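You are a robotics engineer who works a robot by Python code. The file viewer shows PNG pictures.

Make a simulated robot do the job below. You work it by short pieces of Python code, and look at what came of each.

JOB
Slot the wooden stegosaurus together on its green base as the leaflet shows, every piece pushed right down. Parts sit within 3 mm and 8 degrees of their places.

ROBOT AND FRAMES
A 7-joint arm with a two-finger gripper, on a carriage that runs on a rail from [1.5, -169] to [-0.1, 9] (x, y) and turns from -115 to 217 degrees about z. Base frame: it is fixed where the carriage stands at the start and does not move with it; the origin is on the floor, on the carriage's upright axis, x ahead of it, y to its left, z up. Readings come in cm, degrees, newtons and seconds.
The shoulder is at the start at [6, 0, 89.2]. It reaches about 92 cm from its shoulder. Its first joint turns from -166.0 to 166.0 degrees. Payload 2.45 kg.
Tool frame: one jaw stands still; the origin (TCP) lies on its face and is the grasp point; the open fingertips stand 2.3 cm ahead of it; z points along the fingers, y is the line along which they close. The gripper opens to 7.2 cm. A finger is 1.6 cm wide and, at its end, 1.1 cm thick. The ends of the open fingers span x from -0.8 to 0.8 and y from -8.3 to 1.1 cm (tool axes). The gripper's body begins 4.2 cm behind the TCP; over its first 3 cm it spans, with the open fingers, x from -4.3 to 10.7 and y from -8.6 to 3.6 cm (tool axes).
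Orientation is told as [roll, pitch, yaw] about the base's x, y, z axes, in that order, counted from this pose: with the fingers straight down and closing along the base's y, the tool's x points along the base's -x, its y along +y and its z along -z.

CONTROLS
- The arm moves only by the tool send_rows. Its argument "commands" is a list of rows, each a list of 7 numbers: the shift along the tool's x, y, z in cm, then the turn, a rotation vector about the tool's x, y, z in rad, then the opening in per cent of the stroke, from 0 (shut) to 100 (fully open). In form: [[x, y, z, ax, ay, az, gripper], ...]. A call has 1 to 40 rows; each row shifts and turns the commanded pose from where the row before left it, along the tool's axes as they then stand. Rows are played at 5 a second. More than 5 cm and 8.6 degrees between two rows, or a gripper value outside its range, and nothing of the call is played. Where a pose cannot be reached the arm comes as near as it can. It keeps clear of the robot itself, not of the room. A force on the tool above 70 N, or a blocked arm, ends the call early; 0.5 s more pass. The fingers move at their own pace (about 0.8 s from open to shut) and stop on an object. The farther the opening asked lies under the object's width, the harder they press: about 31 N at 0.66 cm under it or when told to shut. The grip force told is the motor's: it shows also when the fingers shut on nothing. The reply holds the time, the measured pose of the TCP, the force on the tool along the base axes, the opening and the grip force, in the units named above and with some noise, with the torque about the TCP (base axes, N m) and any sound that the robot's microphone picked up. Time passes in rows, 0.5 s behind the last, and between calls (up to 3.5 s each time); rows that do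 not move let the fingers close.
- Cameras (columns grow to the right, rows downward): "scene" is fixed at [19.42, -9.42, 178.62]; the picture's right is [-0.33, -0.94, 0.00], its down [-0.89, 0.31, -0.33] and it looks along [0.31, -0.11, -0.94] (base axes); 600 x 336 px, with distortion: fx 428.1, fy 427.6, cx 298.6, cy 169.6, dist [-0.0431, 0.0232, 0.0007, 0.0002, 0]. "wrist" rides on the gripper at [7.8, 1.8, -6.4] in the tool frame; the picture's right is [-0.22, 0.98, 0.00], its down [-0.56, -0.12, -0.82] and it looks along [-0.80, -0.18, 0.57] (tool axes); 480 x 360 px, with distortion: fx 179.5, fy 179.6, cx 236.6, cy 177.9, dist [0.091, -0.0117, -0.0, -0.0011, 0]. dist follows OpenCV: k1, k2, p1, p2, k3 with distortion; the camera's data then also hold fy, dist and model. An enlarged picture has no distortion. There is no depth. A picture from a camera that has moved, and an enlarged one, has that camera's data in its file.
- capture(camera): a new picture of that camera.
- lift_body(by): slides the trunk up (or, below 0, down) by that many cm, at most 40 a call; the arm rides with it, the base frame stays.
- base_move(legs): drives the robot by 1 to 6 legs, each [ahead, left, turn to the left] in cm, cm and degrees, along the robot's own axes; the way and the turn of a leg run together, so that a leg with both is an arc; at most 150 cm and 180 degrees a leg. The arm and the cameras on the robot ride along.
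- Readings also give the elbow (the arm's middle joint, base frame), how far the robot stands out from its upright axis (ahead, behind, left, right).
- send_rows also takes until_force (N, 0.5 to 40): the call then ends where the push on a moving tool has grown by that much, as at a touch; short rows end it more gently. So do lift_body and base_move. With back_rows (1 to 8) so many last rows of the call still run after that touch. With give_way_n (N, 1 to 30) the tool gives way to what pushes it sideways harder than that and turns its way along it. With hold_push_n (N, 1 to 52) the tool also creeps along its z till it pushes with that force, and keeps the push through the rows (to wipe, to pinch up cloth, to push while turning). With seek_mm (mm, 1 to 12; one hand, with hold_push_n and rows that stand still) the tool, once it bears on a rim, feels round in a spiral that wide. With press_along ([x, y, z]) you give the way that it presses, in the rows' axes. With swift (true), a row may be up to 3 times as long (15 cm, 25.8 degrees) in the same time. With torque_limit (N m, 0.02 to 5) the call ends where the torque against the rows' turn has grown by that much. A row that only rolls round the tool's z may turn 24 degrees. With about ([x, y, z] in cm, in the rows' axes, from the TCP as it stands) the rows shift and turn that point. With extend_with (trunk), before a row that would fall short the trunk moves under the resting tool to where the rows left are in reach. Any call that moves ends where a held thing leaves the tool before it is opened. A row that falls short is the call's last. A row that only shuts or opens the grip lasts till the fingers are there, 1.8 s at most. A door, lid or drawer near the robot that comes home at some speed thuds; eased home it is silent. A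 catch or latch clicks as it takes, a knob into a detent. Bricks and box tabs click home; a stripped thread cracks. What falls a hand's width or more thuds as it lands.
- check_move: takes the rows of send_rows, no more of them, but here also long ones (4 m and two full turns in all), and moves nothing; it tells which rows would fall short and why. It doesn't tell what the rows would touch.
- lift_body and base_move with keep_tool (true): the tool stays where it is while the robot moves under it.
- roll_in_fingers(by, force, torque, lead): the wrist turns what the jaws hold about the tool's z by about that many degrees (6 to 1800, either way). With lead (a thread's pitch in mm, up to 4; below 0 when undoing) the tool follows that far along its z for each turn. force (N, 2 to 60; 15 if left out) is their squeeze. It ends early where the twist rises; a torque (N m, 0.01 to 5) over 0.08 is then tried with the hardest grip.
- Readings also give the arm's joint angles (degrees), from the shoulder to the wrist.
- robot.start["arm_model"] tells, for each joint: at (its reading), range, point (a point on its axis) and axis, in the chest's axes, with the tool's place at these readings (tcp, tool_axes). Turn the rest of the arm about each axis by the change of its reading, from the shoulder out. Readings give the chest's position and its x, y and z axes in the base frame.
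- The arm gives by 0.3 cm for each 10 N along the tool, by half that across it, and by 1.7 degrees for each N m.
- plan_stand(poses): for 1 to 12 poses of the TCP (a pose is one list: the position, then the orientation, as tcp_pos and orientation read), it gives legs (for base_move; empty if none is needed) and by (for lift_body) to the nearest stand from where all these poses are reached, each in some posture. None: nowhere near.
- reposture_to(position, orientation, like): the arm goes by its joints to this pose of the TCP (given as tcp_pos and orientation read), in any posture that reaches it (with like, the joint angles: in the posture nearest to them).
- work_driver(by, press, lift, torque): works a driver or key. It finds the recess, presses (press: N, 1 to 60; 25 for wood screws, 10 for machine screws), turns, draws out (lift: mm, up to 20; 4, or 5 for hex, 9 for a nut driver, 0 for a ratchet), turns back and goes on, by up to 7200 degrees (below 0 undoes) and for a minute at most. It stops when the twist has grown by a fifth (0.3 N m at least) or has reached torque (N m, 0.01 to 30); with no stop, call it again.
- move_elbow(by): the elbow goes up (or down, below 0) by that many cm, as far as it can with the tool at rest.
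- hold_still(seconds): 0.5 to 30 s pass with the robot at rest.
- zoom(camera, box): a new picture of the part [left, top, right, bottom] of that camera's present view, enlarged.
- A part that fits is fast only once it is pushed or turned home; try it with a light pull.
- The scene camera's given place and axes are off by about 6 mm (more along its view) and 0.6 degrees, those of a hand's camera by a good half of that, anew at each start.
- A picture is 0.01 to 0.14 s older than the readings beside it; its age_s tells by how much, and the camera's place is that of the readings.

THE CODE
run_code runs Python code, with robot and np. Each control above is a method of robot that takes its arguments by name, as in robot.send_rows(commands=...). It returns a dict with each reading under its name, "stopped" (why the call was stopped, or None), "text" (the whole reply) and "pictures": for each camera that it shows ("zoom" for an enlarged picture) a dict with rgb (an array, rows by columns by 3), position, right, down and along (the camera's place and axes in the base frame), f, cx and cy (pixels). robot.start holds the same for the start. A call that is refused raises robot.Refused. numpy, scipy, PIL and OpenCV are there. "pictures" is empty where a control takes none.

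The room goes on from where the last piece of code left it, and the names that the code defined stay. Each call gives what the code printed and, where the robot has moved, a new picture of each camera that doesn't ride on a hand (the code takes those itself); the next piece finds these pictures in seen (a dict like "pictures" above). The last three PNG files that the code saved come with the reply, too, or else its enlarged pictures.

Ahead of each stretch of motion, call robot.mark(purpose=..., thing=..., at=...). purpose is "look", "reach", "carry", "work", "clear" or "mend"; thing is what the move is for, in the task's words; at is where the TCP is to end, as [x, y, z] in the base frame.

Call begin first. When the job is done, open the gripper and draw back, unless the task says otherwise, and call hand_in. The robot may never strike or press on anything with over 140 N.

Request:
begin()

```text
The code runs in /workdir/runs/start0.
time: 0.0
tcp_pos: [22.33, -36.97, 104.8]
orientation: [0.0, 0.0, 0.0]
ft_force: [0.3, -0.7, -0.6]
moment: [0.04, 0.02, 0.0]
gripper_width: 7.2
finger_force: 0.1
joint angles: [61.0, 6.5, -5.7, 101.2, -24.3, 86.0, -91.9]
elbow: [9.75, -7.53, 129.12]
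trunk travel left (down, up): [-37.5, 21.5]
robot x, y, heading: [0.01, -0.24, 0.1]
stands out: [28.3, 22.8, 30.1, 190.1]
chest position: [-0.04, 0.1, 89.19]
chest axes: [[1.0, 0.0, 0.0], [0.0, 1.0, 0.0], [0.0, 0.0, 1.0]]
at 0 s; pictures: scene
```

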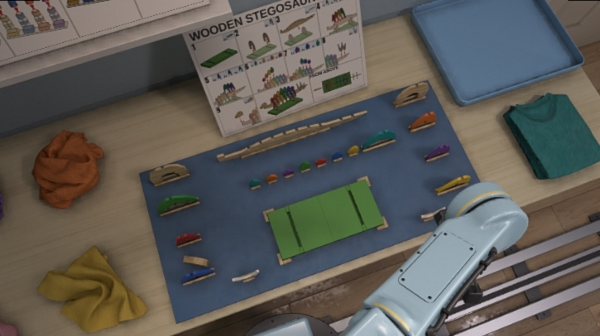

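```python
import numpy as np, cv2
from PIL import Image
print(robot.start.keys())
print(robot.start['arm_model'])
def save(p,name): Image.fromarray(p['rgb']).save(name)
r=robot.zoom(camera='scene',box=[180,0,380,140]); p=r['pictures']['zoom']; print(p['rgb'].shape,{k:v for k,v in p.items() if k!='rgb'}); save(p,'leaf.png')
r=robot.zoom(camera='scene',box=[130,70,490,330]); save(r['pictures']['zoom'],'mat.png')
r=robot.capture(camera='wrist'); save(r['pictures']['wrist'],'w.png'); print(r['text'])
```

```text
dict_keys(['stopped', 'text', 'time', 'tcp_pos', 'orientation', 'ft_force', 'moment', 'gripper_width', 'finger_force', 'joint angles', 'elbow', 'trunk travel left (down, up)', 'robot x, y, heading', 'stands out', 'chest position', 'chest axes', 'pictures', 'arm_model'])
{'at': [61.03, 6.49, -5.75, 101.16, -24.32, 85.97, -91.93], 'range': [[-164.0, 164.0], [-84.0, 118.0], [-147.0, 147.0], [2.0, 147.0], [-164.0, 164.0], [-164.0, 164.0], [-172.0, 172.0]], 'point': [[6.0, 0.0, -16.84], [6.0, 0.0, 0.0], [6.67, -1.2, 12.1], [9.72, -7.51, 39.9], [14.09, -17.66, 40.41], [22.31, -36.98, 33.73], [22.31, -36.99, 26.73]], 'axis': [[0.0, 0.0, -1.0], [0.8748, 0.4844, 0.0], [0.0548, -0.0989, 0.9936], [0.9187, 0.3949, -0.0113], [0.3732, -0.877, -0.3027], [0.8654, -0.0294, -0.5002], [0.0, -0.0002, -1.0]], 'slides': [False, False, False, False, False, False, False], 'tcp': [22.31, -36.99, 15.57], 'tool_axes': [[-1.0, 0.0, 0.0], [0.0, 1.0, -0.0002], [0.0, -0.0002, -1.0]]}
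(332, 600, 3) {'position': array([ 19.42,  -9.42, 178.62]), 'right': array([-0.3288, -0.9444,  0.    ]), 'down': array([-0.8918,  0.3105, -0.3291]), 'along': array([ 0.3108, -0.1082, -0.9443]), 'f': 1001.6, 'cx': 343.9, 'cy': 401.3, 'age_s': 0.042}
taken
at 0 s; pictures: leaf.png, mat.png, w.png
```

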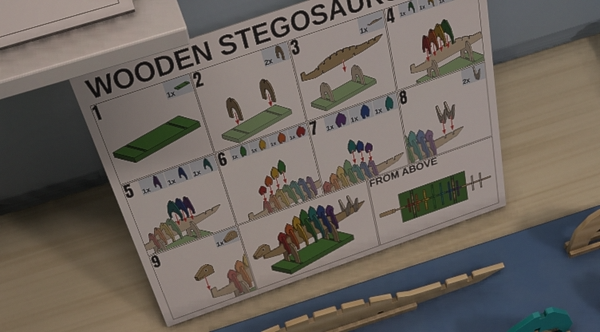

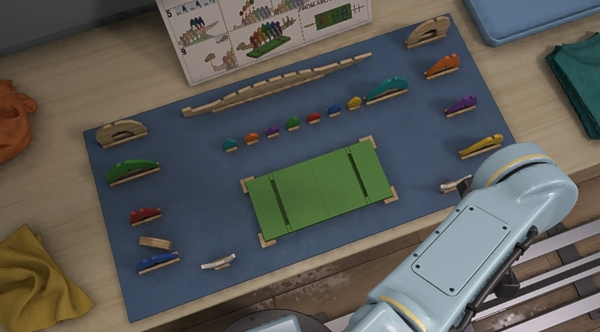

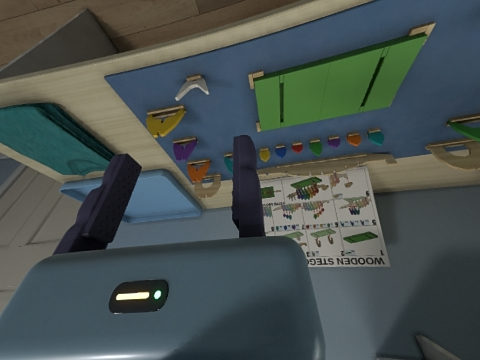

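```python
def zoom(cam,box):
    return robot.zoom(camera=cam,box=box)['pictures']['zoom']
def up(a,k=2): return cv2.resize(a,None,fx=k,fy=k,interpolation=cv2.INTER_CUBIC)
def mosaic(cam,x0,y0,nx,ny,w=100,h=56):
    rows=[]
    for j in range(ny):
        rows.append(np.hstack([zoom(cam,[x0+i*w,y0+j*h,x0+(i+1)*w,y0+(j+1)*h])['rgb'] for i in range(nx)]))
    return np.vstack(rows)
p=zoom('scene',[180,20,280,76]); print(p['rgb'].shape,{k:v for k,v in p.items() if k!='rgb'})
m=mosaic('scene',175,0,2,3); Image.fromarray(m).save('leaf.png')
```

```text
(332, 600, 3) {'position': array([ 19.42,  -9.42, 178.62]), 'right': array([-0.3288, -0.9444,  0.    ]), 'down': array([-0.8918,  0.3105, -0.3291]), 'along': array([ 0.3108, -0.1082, -0.9443]), 'f': 2487.4, 'cx': 701.4, 'cy': 877.8, 'age_s': 0.042}
at 0 s; pictures: leaf.png
```

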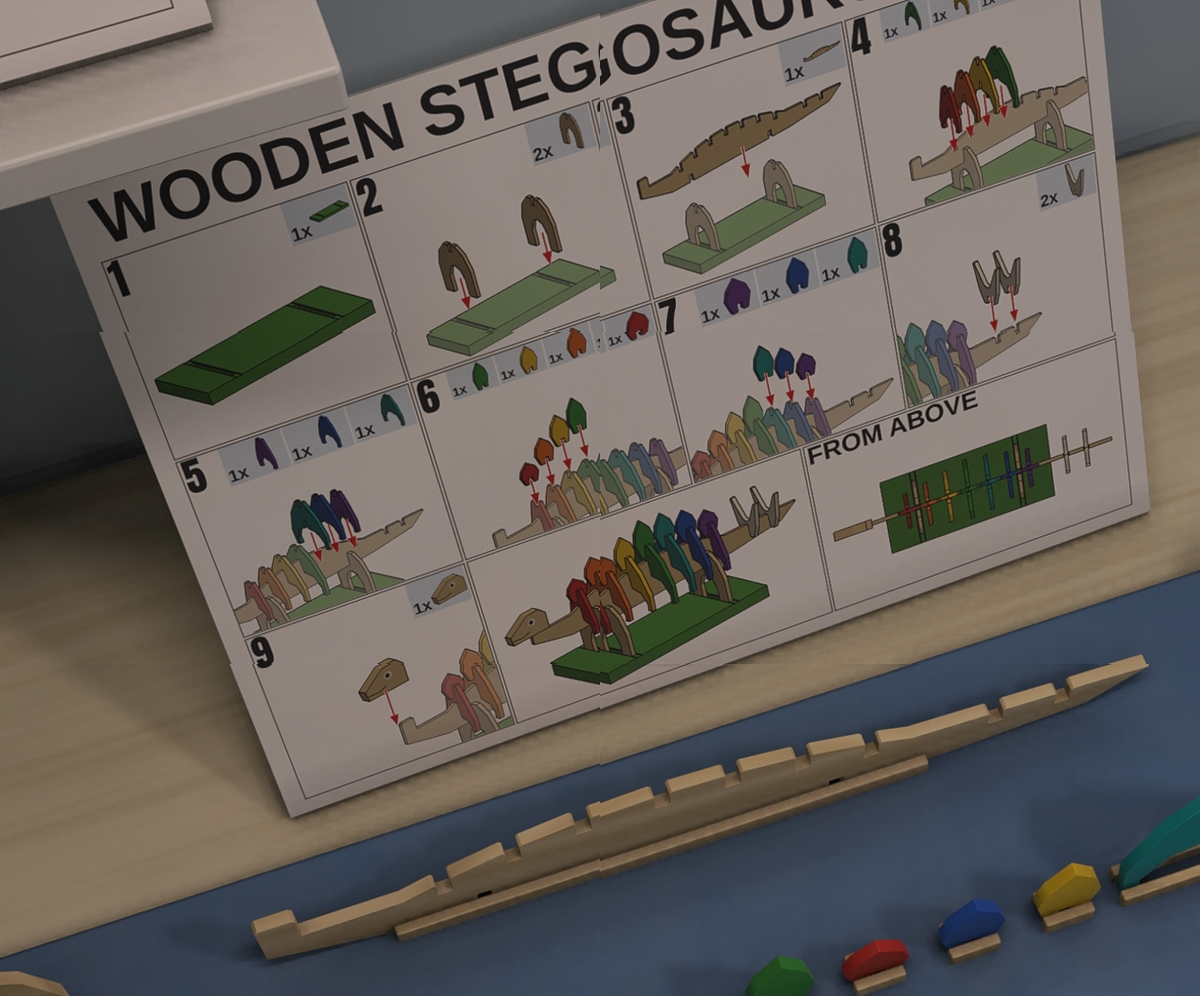

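```python
def zs(box,name,k=2,cam='scene'):
    p=zoom(cam,box); Image.fromarray(up(p['rgb'],k)).save(name); return p
zs([235,50,335,106],'a.png')
zs([245,70,345,126],'b.png')
zs([275,0,375,56],'c.png')
```

```text
at 0 s; pictures: a.png, b.png, c.png
```

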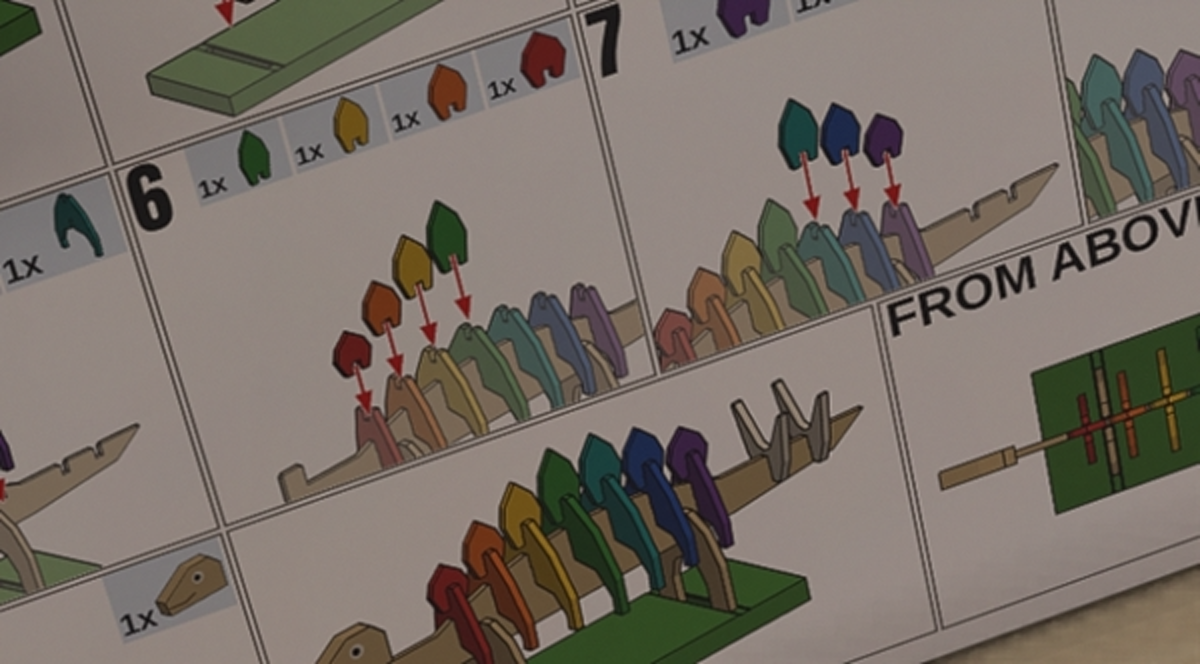

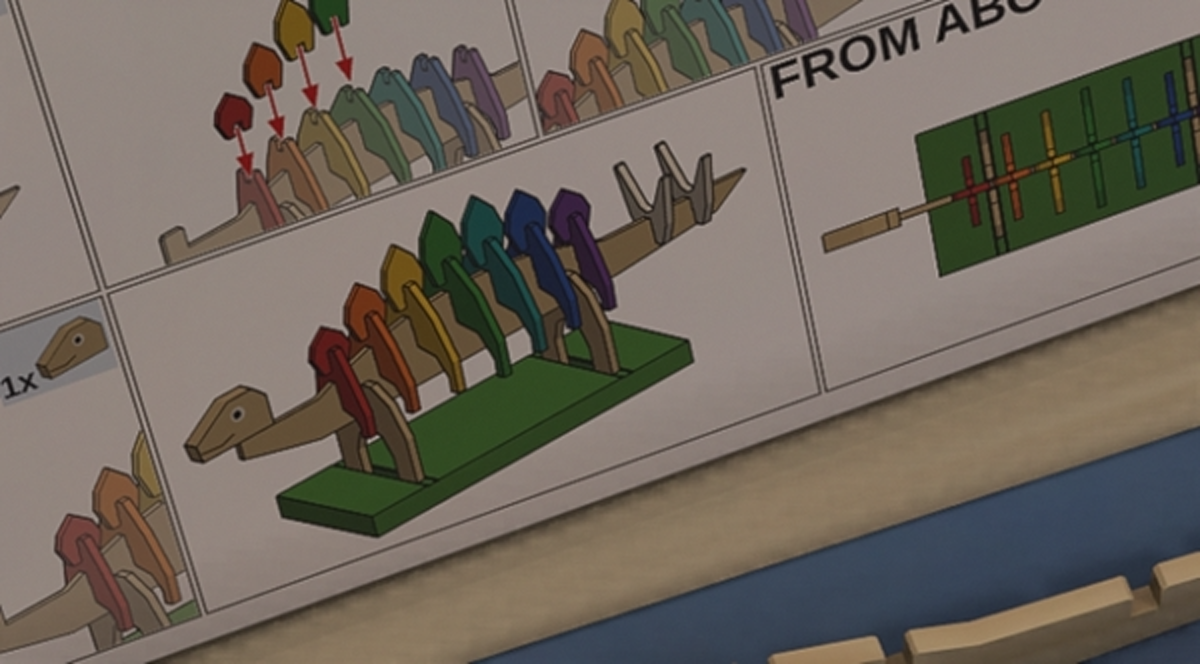

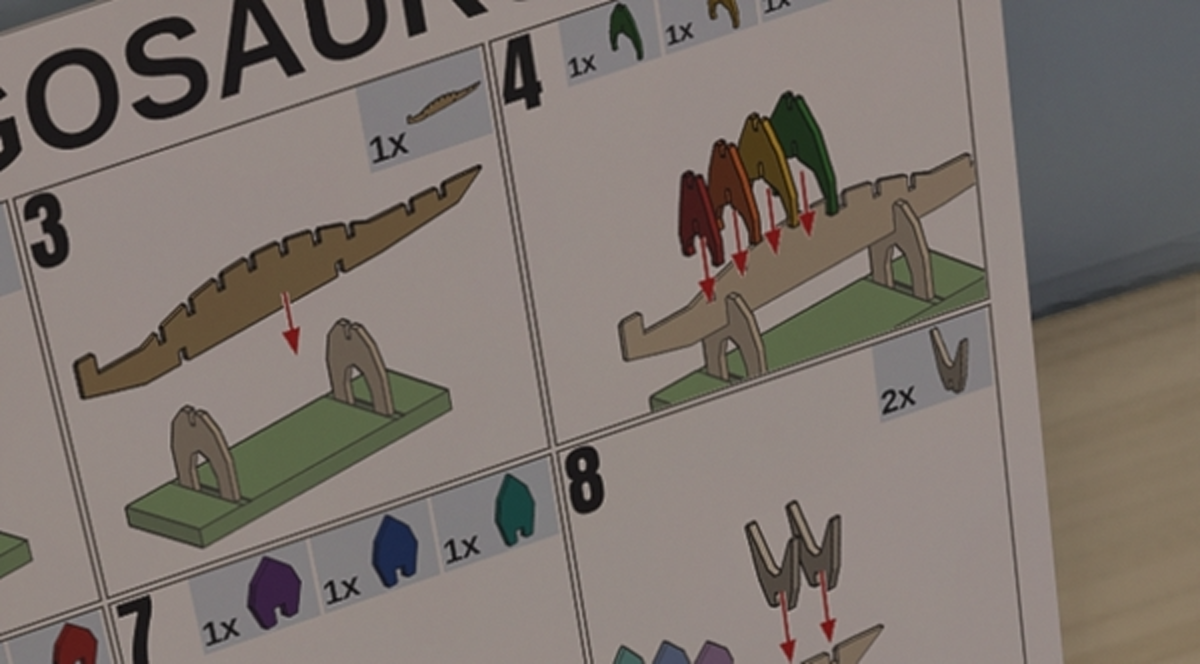

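```python
zs([140,155,240,211],'a.png')
zs([160,222,280,295],'b.png')
zs([240,140,340,196],'c.png')
```

```text
at 0 s; pictures: a.png, b.png, c.png
```

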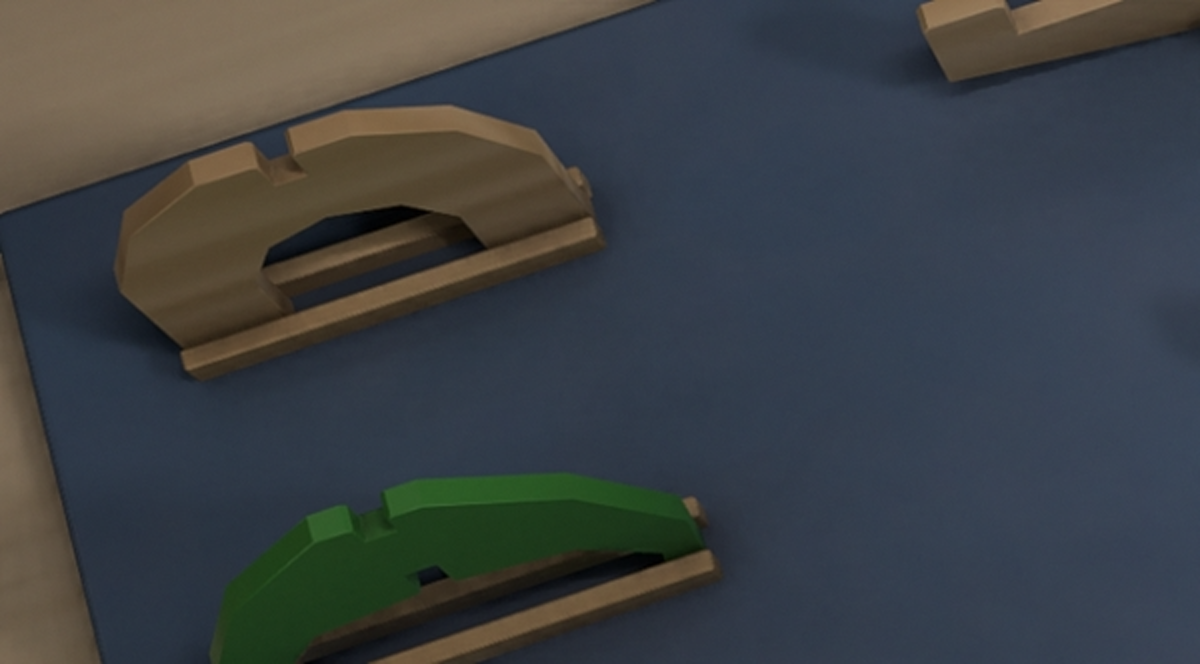

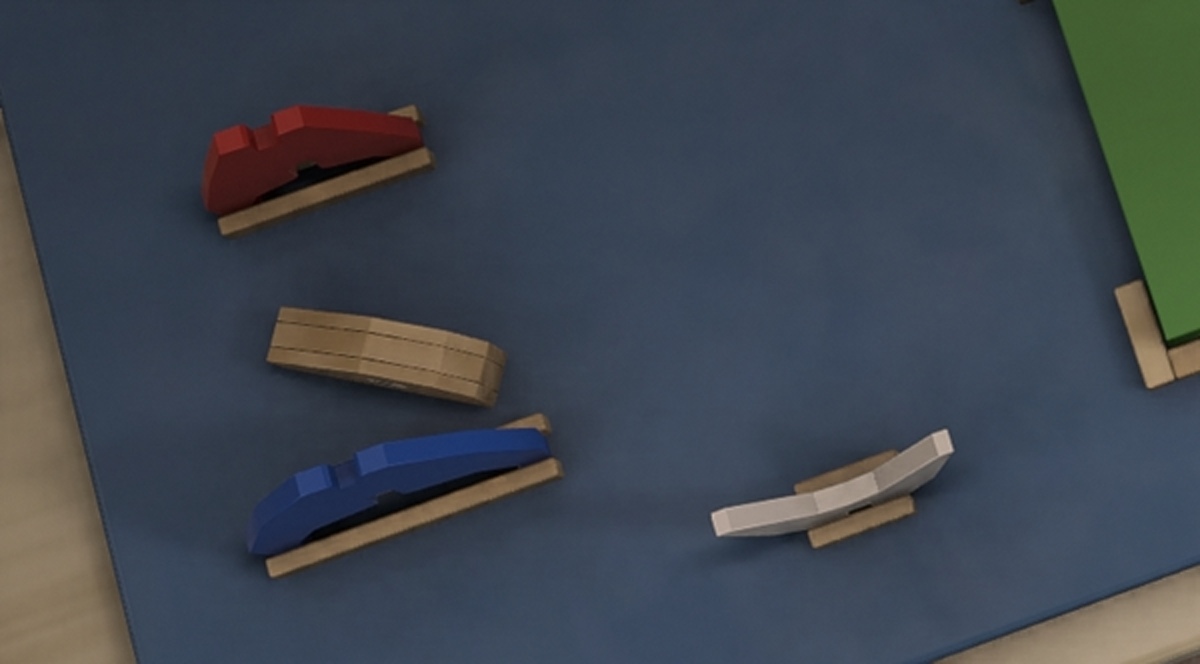

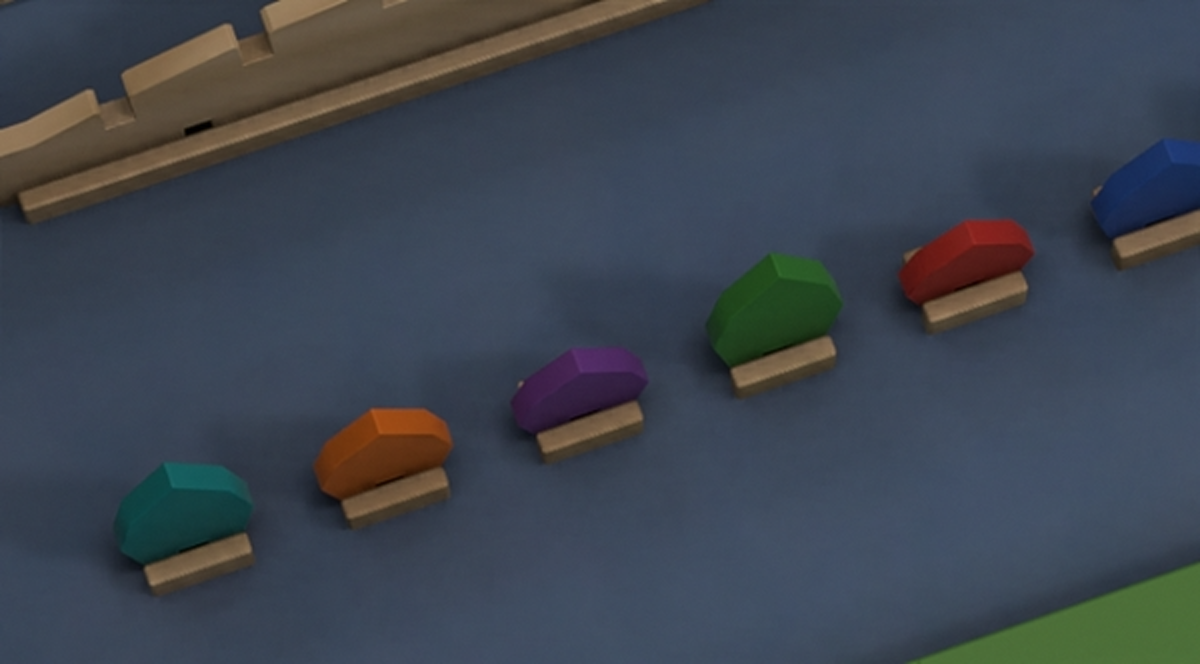

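```python
zs([245,170,405,270],'a.png')
zs([345,75,465,160],'b.png')
zs([390,135,500,230],'c.png')
```

```text
at 0 s; pictures: a.png, b.png, c.png
```

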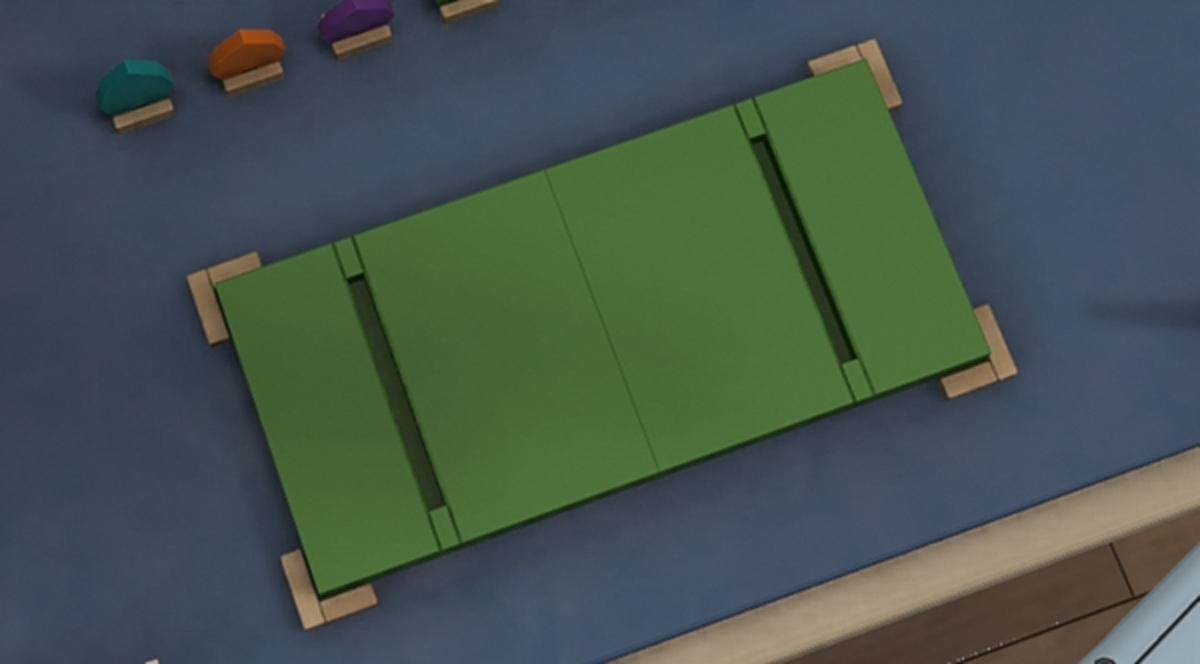

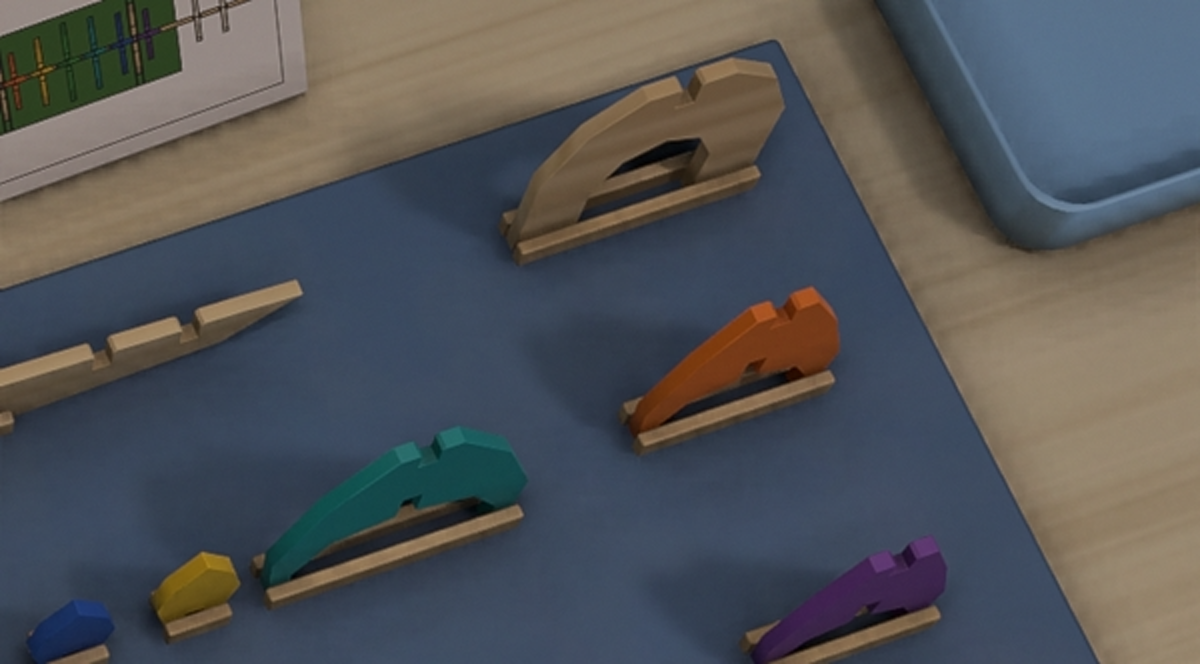

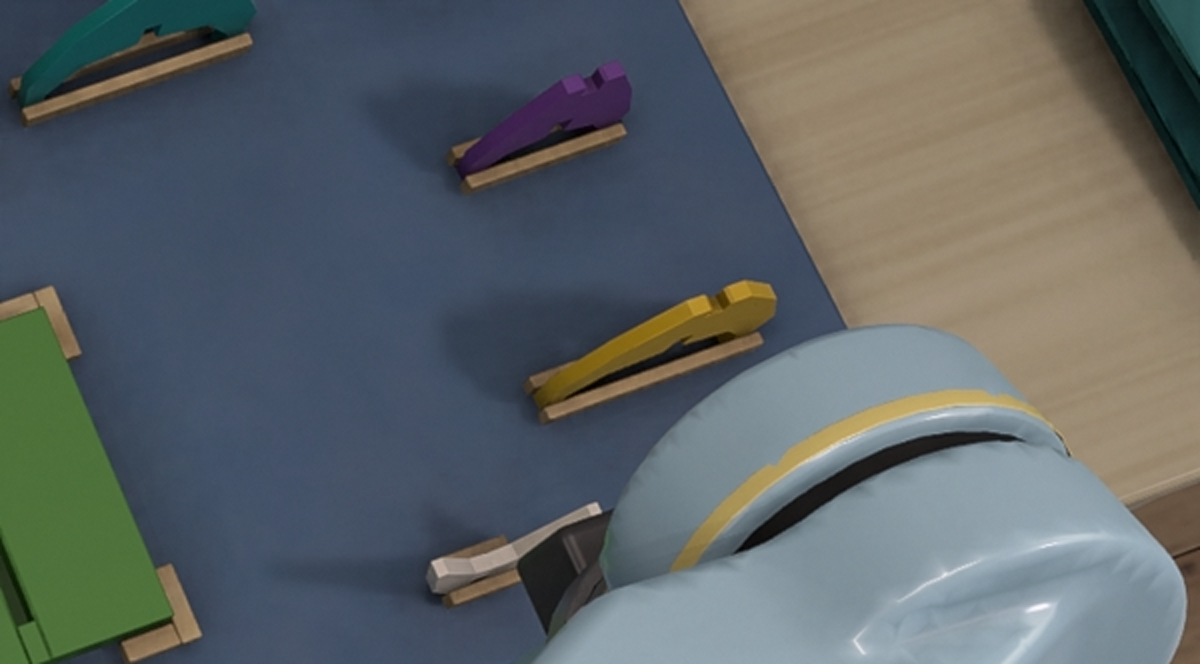

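```python
import pickle
PICS={}
def keep(name,p):
    PICS[name]=p; return p
r=robot.capture(camera='wrist'); p=r['pictures']['wrist']; print({k:v for k,v in p.items() if k!='rgb'}); keep('w0',p)
print({k:v for k,v in robot.start['pictures']['scene'].items() if k!='rgb'})
keep('w0a',zs([240,15,440,165],'a.png',2,'wrist'))
keep('w0b',zs([130,65,290,205],'b.png',2,'wrist'))
keep('w0c',zs([250,110,410,230],'c.png',2,'wrist'))
for k in ['w0a','w0b','w0c']: print(PICS[k]['rgb'].shape,{a:v for a,v in PICS[k].items() if a!='rgb'})
```

```text
{'position': array([ 14.5 , -35.15, 111.12]), 'right': array([ 2.179e-01,  9.759e-01, -1.000e-04]), 'down': array([ 0.5609, -0.1251,  0.8184]), 'along': array([ 0.7986, -0.1784, -0.5747]), 'f': 179.5, 'cx': 236.6, 'cy': 177.9, 'fy': 179.6, 'dist': array([ 0.091 , -0.0117, -0.    , -0.0011,  0.    ]), 'model': 'radial', 'age_s': 0.042}
{'position': array([ 19.42,  -9.42, 178.62]), 'right': array([-0.3288, -0.9444,  0.    ]), 'down': array([-0.8918,  0.3105, -0.3291]), 'along': array([ 0.3108, -0.1082, -0.9443]), 'f': 428.1, 'cx': 298.6, 'cy': 169.6, 'fy': 427.6, 'dist': array([-0.0431,  0.0232,  0.0007,  0.0002,  0.    ]), 'model': 'radial', 'age_s': 0.042}
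(358, 480, 3) {'position': array([ 14.5 , -35.15, 111.12]), 'right': array([ 2.179e-01,  9.759e-01, -1.000e-04]), 'down': array([ 0.5609, -0.1251,  0.8184]), 'along': array([ 0.7986, -0.1784, -0.5747]), 'f': 454.2, 'cx': -2.0, 'cy': 388.4, 'age_s': 0.042}
(358, 480, 3) {'position': array([ 14.5 , -35.15, 111.12]), 'right': array([ 2.179e-01,  9.759e-01, -1.000e-04]), 'down': array([ 0.5609, -0.1251,  0.8184]), 'along': array([ 0.7986, -0.1784, -0.5747]), 'f': 472.7, 'cx': 306.1, 'cy': 287.3, 'age_s': 0.042}
(358, 480, 3) {'position': array([ 14.5 , -35.15, 111.12]), 'right': array([ 2.179e-01,  9.759e-01, -1.000e-04]), 'down': array([ 0.5609, -0.1251,  0.8184]), 'along': array([ 0.7986, -0.1784, -0.5747]), 'f': 541.9, 'cx': -26.1, 'cy': 202.2, 'age_s': 0.042}
at 0 s; pictures: a.png, b.png, c.png
```

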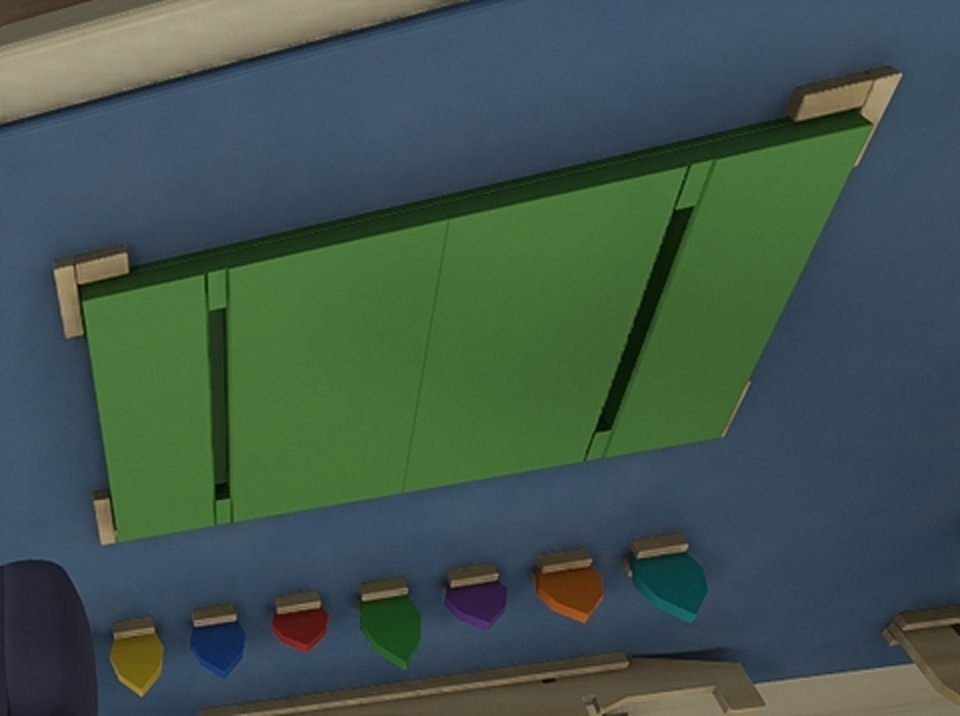

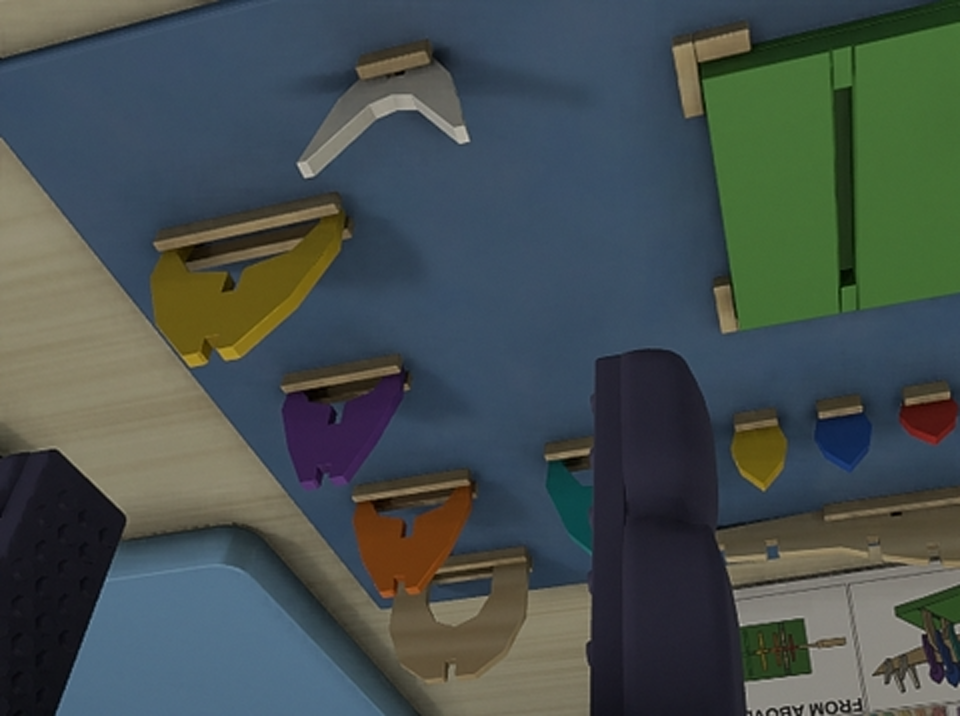

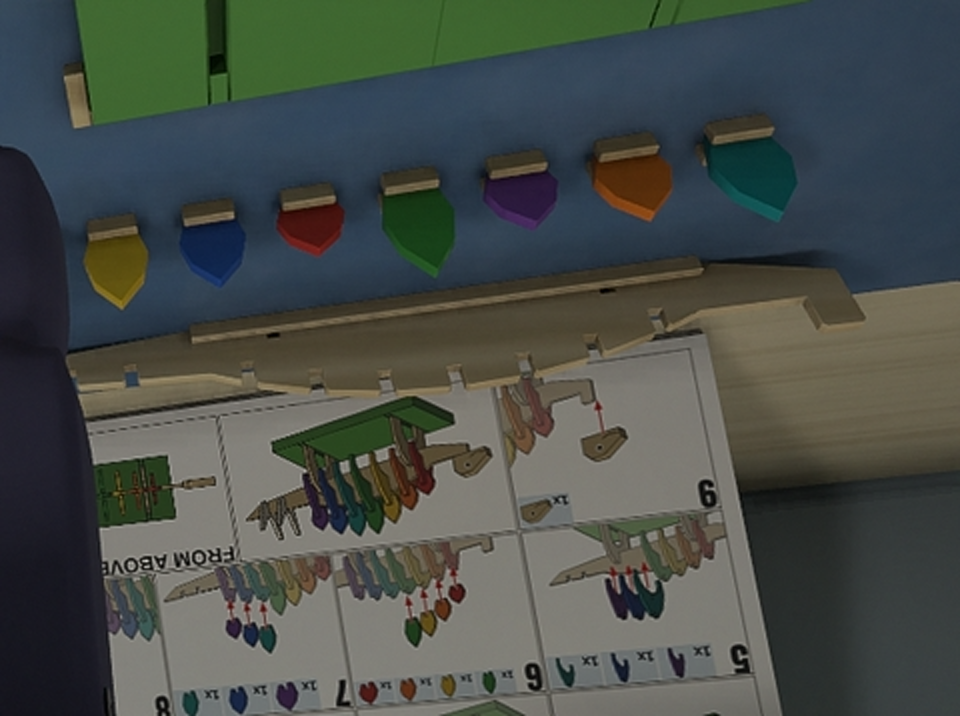

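```python
from scipy.spatial.transform import Rotation as Rot
from scipy.optimize import least_squares
def axes(p): return np.array([p['right'],p['down'],p['along']],float)
def ray(p,u,v,k=2):
    u=(u+0.5)/k-0.5; v=(v+0.5)/k-0.5
    d=np.array([(u-p['cx'])/p['f'],(v-p['cy'])/p['f'],1.0])@axes(p)
    return np.array(p['position'],float),d/np.linalg.norm(d)
def tri(*rs):
    A=np.zeros((3,3));b=np.zeros(3)
    for o,d in rs:
        M=np.eye(3)-np.outer(d,d);A+=M;b+=M@o
    x=np.linalg.solve(A,b)
    return x,[round(float(np.linalg.norm(np.cross(x-o,d))),2) for o,d in rs]
def onz(r,z):
    o,d=r; return o+d*(z-o[2])/d[2]
def onx(r,x):
    o,d=r; return o+d*(x-o[0])/d[0]
def ony(r,y):
    o,d=r; return o+d*(y-o[1])/d[1]
np.set_printoptions(precision=2,suppress=True,linewidth=160)
sb=keep('sb',zoom('scene',[245,170,405,270]))
w=PICS['w0a']
for n,a,b in [('A',(216,283),(723,436)),('B',(864,60),(118,541)),('C',(990,353),(83,297)),('D',(319,594),(872,124))]:
    print(n,tri(ray(sb,*a),ray(w,*b)))
```

```text
A (array([44.69, -9.92, 76.57]), [0.38, 0.38])
B (array([ 45.28, -36.03,  75.72]), [0.22, 0.22])
C (array([ 33.13, -36.09,  75.62]), [0.32, 0.32])
D (array([ 32.72, -10.01,  76.65]), [0.3, 0.3])
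at 0 s; pictures: 025_zoom.png
```

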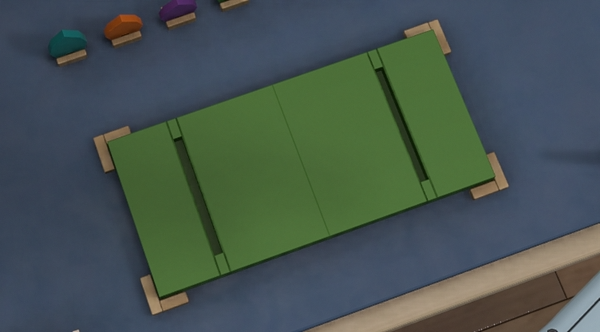

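```python
import time
def stitch(cam,box,f,tw=None,th=None):
    # virtual pinhole picture out of enlarged tiles
    if tw is None: tw,th=((100,56) if cam=='scene' else (80,60))
    W,H=(600,336) if cam=='scene' else (480,360)
    x0,y0,x1,y1=box
    nx=max(1,int(np.ceil((x1-x0-tw)/(tw*0.92)))+1); ny=max(1,int(np.ceil((y1-y0-th)/(th*0.92)))+1)
    ts=[]
    for yy in np.linspace(y0,max(y0,y1-th),ny):
        for xx in np.linspace(x0,max(x0,x1-tw),nx):
            xx=int(min(xx,W-tw));y_=int(min(yy,H-th))
            ts.append(zoom(cam,[xx,y_,xx+tw,y_+th]))
    lo=np.min([[-t['cx']/t['f'],-t['cy']/t['f']] for t in ts],0)
    hi=np.max([[(t['rgb'].shape[1]-1-t['cx'])/t['f'],(t['rgb'].shape[0]-1-t['cy'])/t['f']] for t in ts],0)
    cx,cy=-lo*f; Wd,Hd=((hi-lo)*f).astype(int)
    acc=np.zeros((Hd,Wd,3),np.float32);wt=np.zeros((Hd,Wd),np.float32)
    for t in ts:
        s=f/t['f'];M=np.array([[s,0,cx-s*t['cx']],[0,s,cy-s*t['cy']]])
        h,w=t['rgb'].shape[:2]
        m=np.minimum.outer(np.minimum(np.arange(h),np.arange(h)[::-1]),np.minimum(np.arange(w),np.arange(w)[::-1])).astype(np.float32)+0.01
        mm=cv2.warpAffine(m,M,(Wd,Hd))
        acc+=cv2.warpAffine(t['rgb'].astype(np.float32),M,(Wd,Hd),flags=cv2.INTER_CUBIC,borderMode=cv2.BORDER_REPLICATE)*mm[...,None];wt+=mm
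    q={k:ts[0][k] for k in ['position','right','down','along']}
    q.update(rgb=np.clip(acc/np.maximum(wt,1e-6)[...,None],0,255).astype(np.uint8),f=f,cx=cx,cy=cy,cam=cam,n=len(ts))
    return q
t=time.time()
S0=keep('S0',stitch('scene',[130,70,490,330],2500.)); print(S0['rgb'].shape,S0['n'],time.time()-t)
W0=keep('W0',stitch('wrist',[40,10,480,290],1000.)); print(W0['rgb'].shape,W0['n'],time.time()-t)
Image.fromarray(cv2.resize(W0['rgb'],None,fx=.55,fy=.55,interpolation=cv2.INTER_AREA)).save('a.png')
print(robot.capture(camera='wrist')['text'])
```

```text
(1535, 2136, 3) 20 23.641371250152588
(1498, 2280, 3) 30 55.049227476119995
taken
at 0 s; pictures: a.png
```

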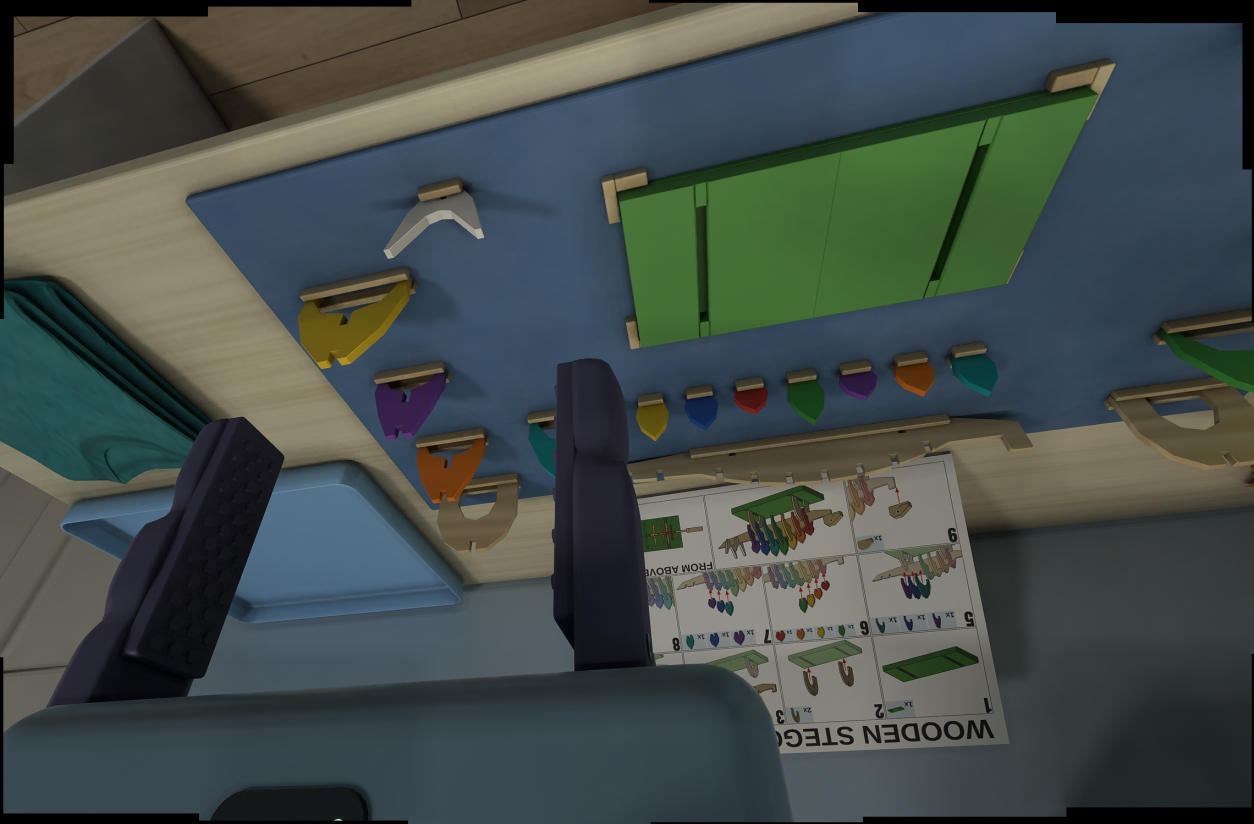

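```python
CAL={'scene':np.zeros(6),'wrist':np.zeros(6)}
def ortho(A):
    u,_,vt=np.linalg.svd(A); return u@vt
def cpose(p,cal=None):
    c=(cal or CAL)[p['cam']]
    if '_A' not in p: p['_A']=ortho(axes(p))
    A=p['_A']
    return np.array(p['position'],float)+A.T@c[:3], A.T@Rot.from_rotvec(c[3:]).as_matrix()
def proj(p,X,cal=None):
    o,R=cpose(p,cal); Y=(np.asarray(X,float)-o)@R
    return np.stack([p['cx']+p['f']*Y[...,0]/Y[...,2],p['cy']+p['f']*Y[...,1]/Y[...,2]],-1)
def ray(p,u,v,k=1,off=(0,0),cal=None):
    u=(u+0.5)/k-0.5+off[0]; v=(v+0.5)/k-0.5+off[1]
    o,R=cpose(p,cal); d=R@np.array([(u-p['cx'])/p['f'],(v-p['cy'])/p['f'],1.0])
    return o,d/np.linalg.norm(d)
def rect(p,O,U,V,ur,vr,s,grid=1.0,gain=1.3,lab=True):
    # picture laid on the plane O+u*U+v*V ; u to the right, v upward ; s px per cm
    O,U,V=[np.array(a,float) for a in (O,U,V)]
    nu=int(abs(ur[1]-ur[0])*s); nv=int(abs(vr[1]-vr[0])*s); su=np.sign(ur[1]-ur[0]); sv=np.sign(vr[1]-vr[0])
    us=ur[0]+su*np.arange(nu)/s; vs=vr[1]-sv*np.arange(nv)/s
    X=O+us[None,:,None]*U+vs[:,None,None]*V
    uv=proj(p,X).astype(np.float32)
    im=cv2.remap(p['rgb'],uv[...,0],uv[...,1],cv2.INTER_CUBIC)
    im=np.clip(im.astype(np.float32)*gain,0,255).astype(np.uint8)
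    if grid:
        ov=im.copy()
        gu=np.arange(np.ceil(min(ur)/grid),np.floor(max(ur)/grid)+1)*grid; gv=np.arange(np.ceil(min(vr)/grid),np.floor(max(vr)/grid)+1)*grid
        for g in gu:
            x=int(round((g-ur[0])*su*s)); cv2.line(ov,(x,0),(x,nv),(255,255,255),1)
        for g in gv:
            y=int(round((vr[1]-g)*sv*s)); cv2.line(ov,(0,y),(nu,y),(255,255,255),1)
        im=cv2.addWeighted(im,0.8,ov,0.2,0)
        if lab:
            for g in gu: cv2.putText(im,'%g'%round(g,2),(int((g-ur[0])*su*s)+2,11),0,0.38,(255,255,0),1,cv2.LINE_AA)
            for g in gv: cv2.putText(im,'%g'%round(g,2),(1,int((vr[1]-g)*sv*s)-2),0,0.38,(255,255,0),1,cv2.LINE_AA)
    return im
def show(im,name='a.png'): Image.fromarray(im).save(name)
show(rect(S0,[0,0,74.8],[0,1,0],[1,0,0],(22,-64),(25,68),16,grid=5))
full=robot.start['pictures']['scene']
def rawray(p,u,v):
    K=np.array([[p['f'],0,p['cx']],[0,p['fy'],p['cy']],[0,0,1]])
    n=cv2.undistortPoints(np.array([[[u,v]]],float),K,np.array(p['dist']))[0,0]
    d=np.array([n[0],n[1],1])@axes(p); return np.array(p['position']),d/np.linalg.norm(d)
for z in (110,120,130,140): print(z,onz(rawray(full,230,10),z),onz(rawray(full,0,80),z))
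print('leaflet bottom',onz(rawray(full,223,137),74.6),onz(rawray(full,366,87),74.6))
show(W0['rgb'][800:1498,1500:2280],'b.png')
r=robot.zoom(camera='wrist',box=[320,240,480,360]); show(r['pictures']['zoom']['rgb'],'c.png')
```

```text
110 [ 77.9  -15.48 110.  ] [ 77.1   29.51 110.  ]
120 [ 69.37 -14.6  120.  ] [ 68.7   23.84 120.  ]
130 [ 60.85 -13.72 130.  ] [ 60.29  18.16 130.  ]
140 [ 52.33 -12.83 140.  ] [ 51.88  12.49 140.  ]
leaflet bottom [68.89 -5.44 74.6 ] [ 70.42 -46.92  74.6 ]
at 0 s; pictures: a.png, b.png, c.png
```

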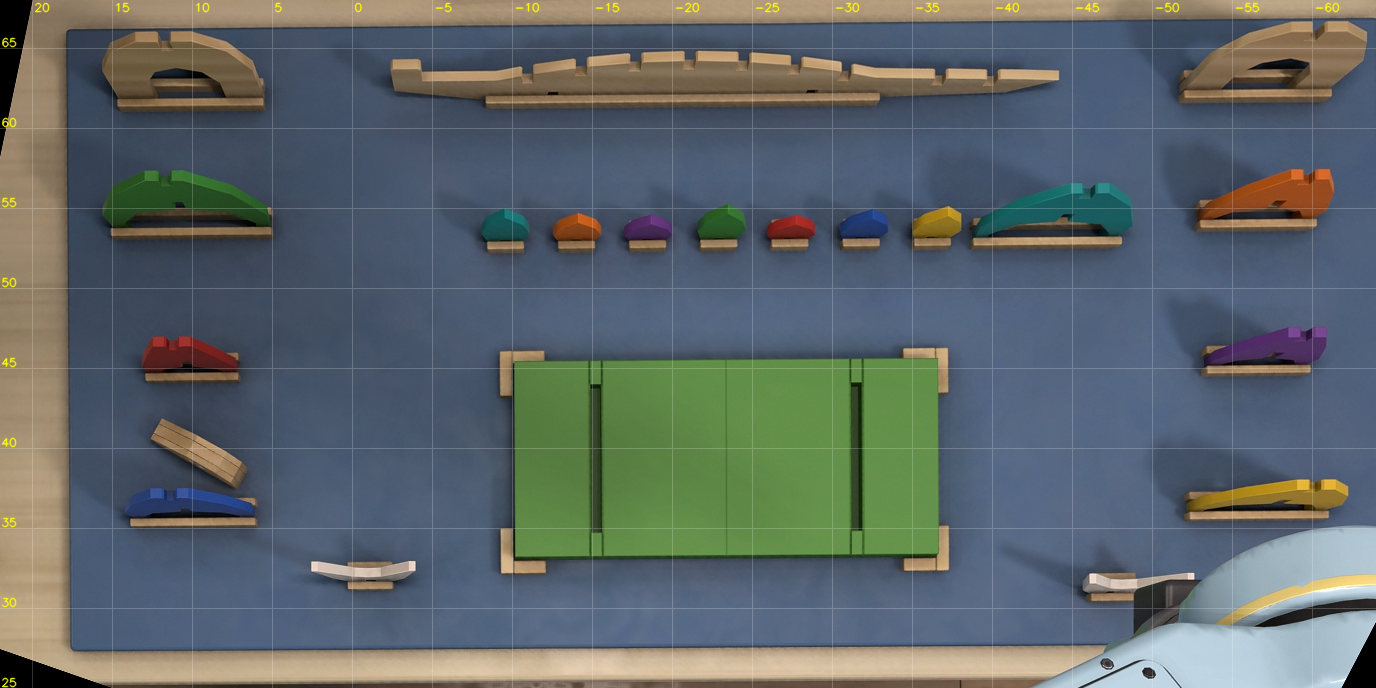

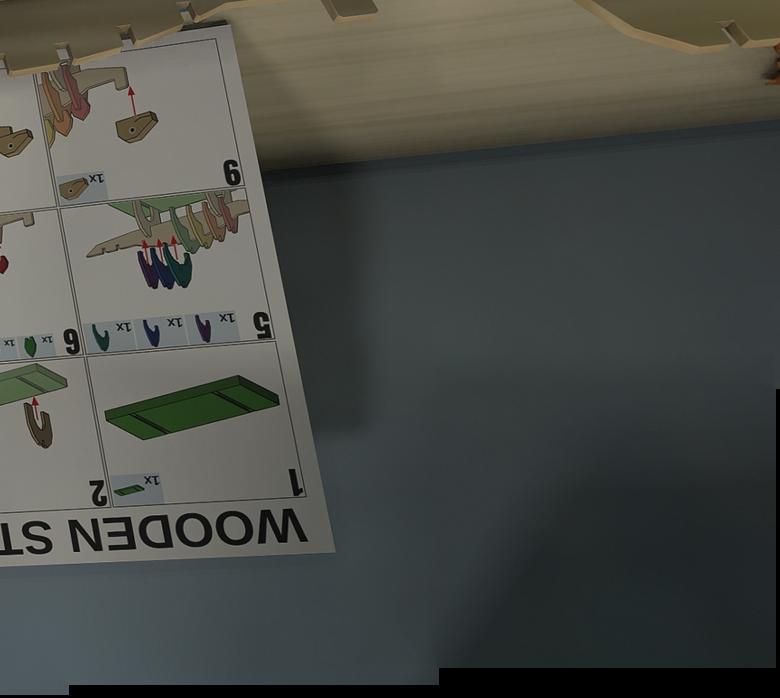

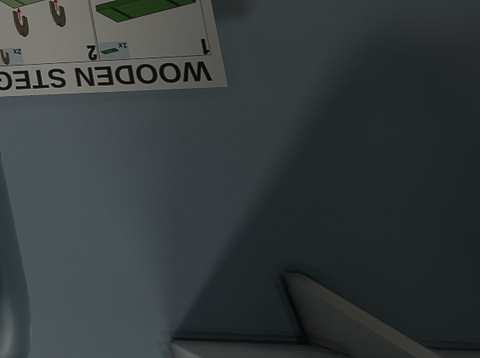

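```python
p=r['pictures']['zoom']; p['cam']='wrist'
wall=onz(ray(W0,1500+500,800+148),74.5); print('wall',wall)
print('bracket low',onx(ray(p,288,272),wall[0]),'shelf back corner',onx(ray(p,172,340),wall[0]))
print('leaflet top',tri(ray(W0,1500+334,800+552),rawray(full,182,33)))
for n,(u,v) in dict(legL=(1229,461),legR=(472,546)).items(): print(n,onx(ray(W0,u,v,k=.55),61.8))
print(robot.start['text'])
```

```text
wall [86.88 17.62 74.5 ]
bracket low [ 86.88  -4.39 114.56] shelf back corner [ 86.88 -15.4  119.33]
leaflet top (array([ 83.78,  -4.53, 100.12]), [0.14, 0.14])
legL [61.8  10.81 82.85]
legR [ 61.8  -55.92  82.8 ]
time: 0.0
tcp_pos: [22.33, -36.97, 104.8]
orientation: [0.0, 0.0, 0.0]
ft_force: [0.3, -0.7, -0.6]
moment: [0.04, 0.02, 0.0]
gripper_width: 7.2
finger_force: 0.1
joint angles: [61.0, 6.5, -5.7, 101.2, -24.3, 86.0, -91.9]
elbow: [9.75, -7.53, 129.12]
trunk travel left (down, up): [-37.5, 21.5]
robot x, y, heading: [0.01, -0.24, 0.1]
stands out: [28.3, 22.8, 30.1, 190.1]
chest position: [-0.04, 0.1, 89.19]
chest axes: [[1.0, 0.0, 0.0], [0.0, 1.0, 0.0], [0.0, 0.0, 1.0]]
at 0 s; pictures: none, as the robot has not moved
```

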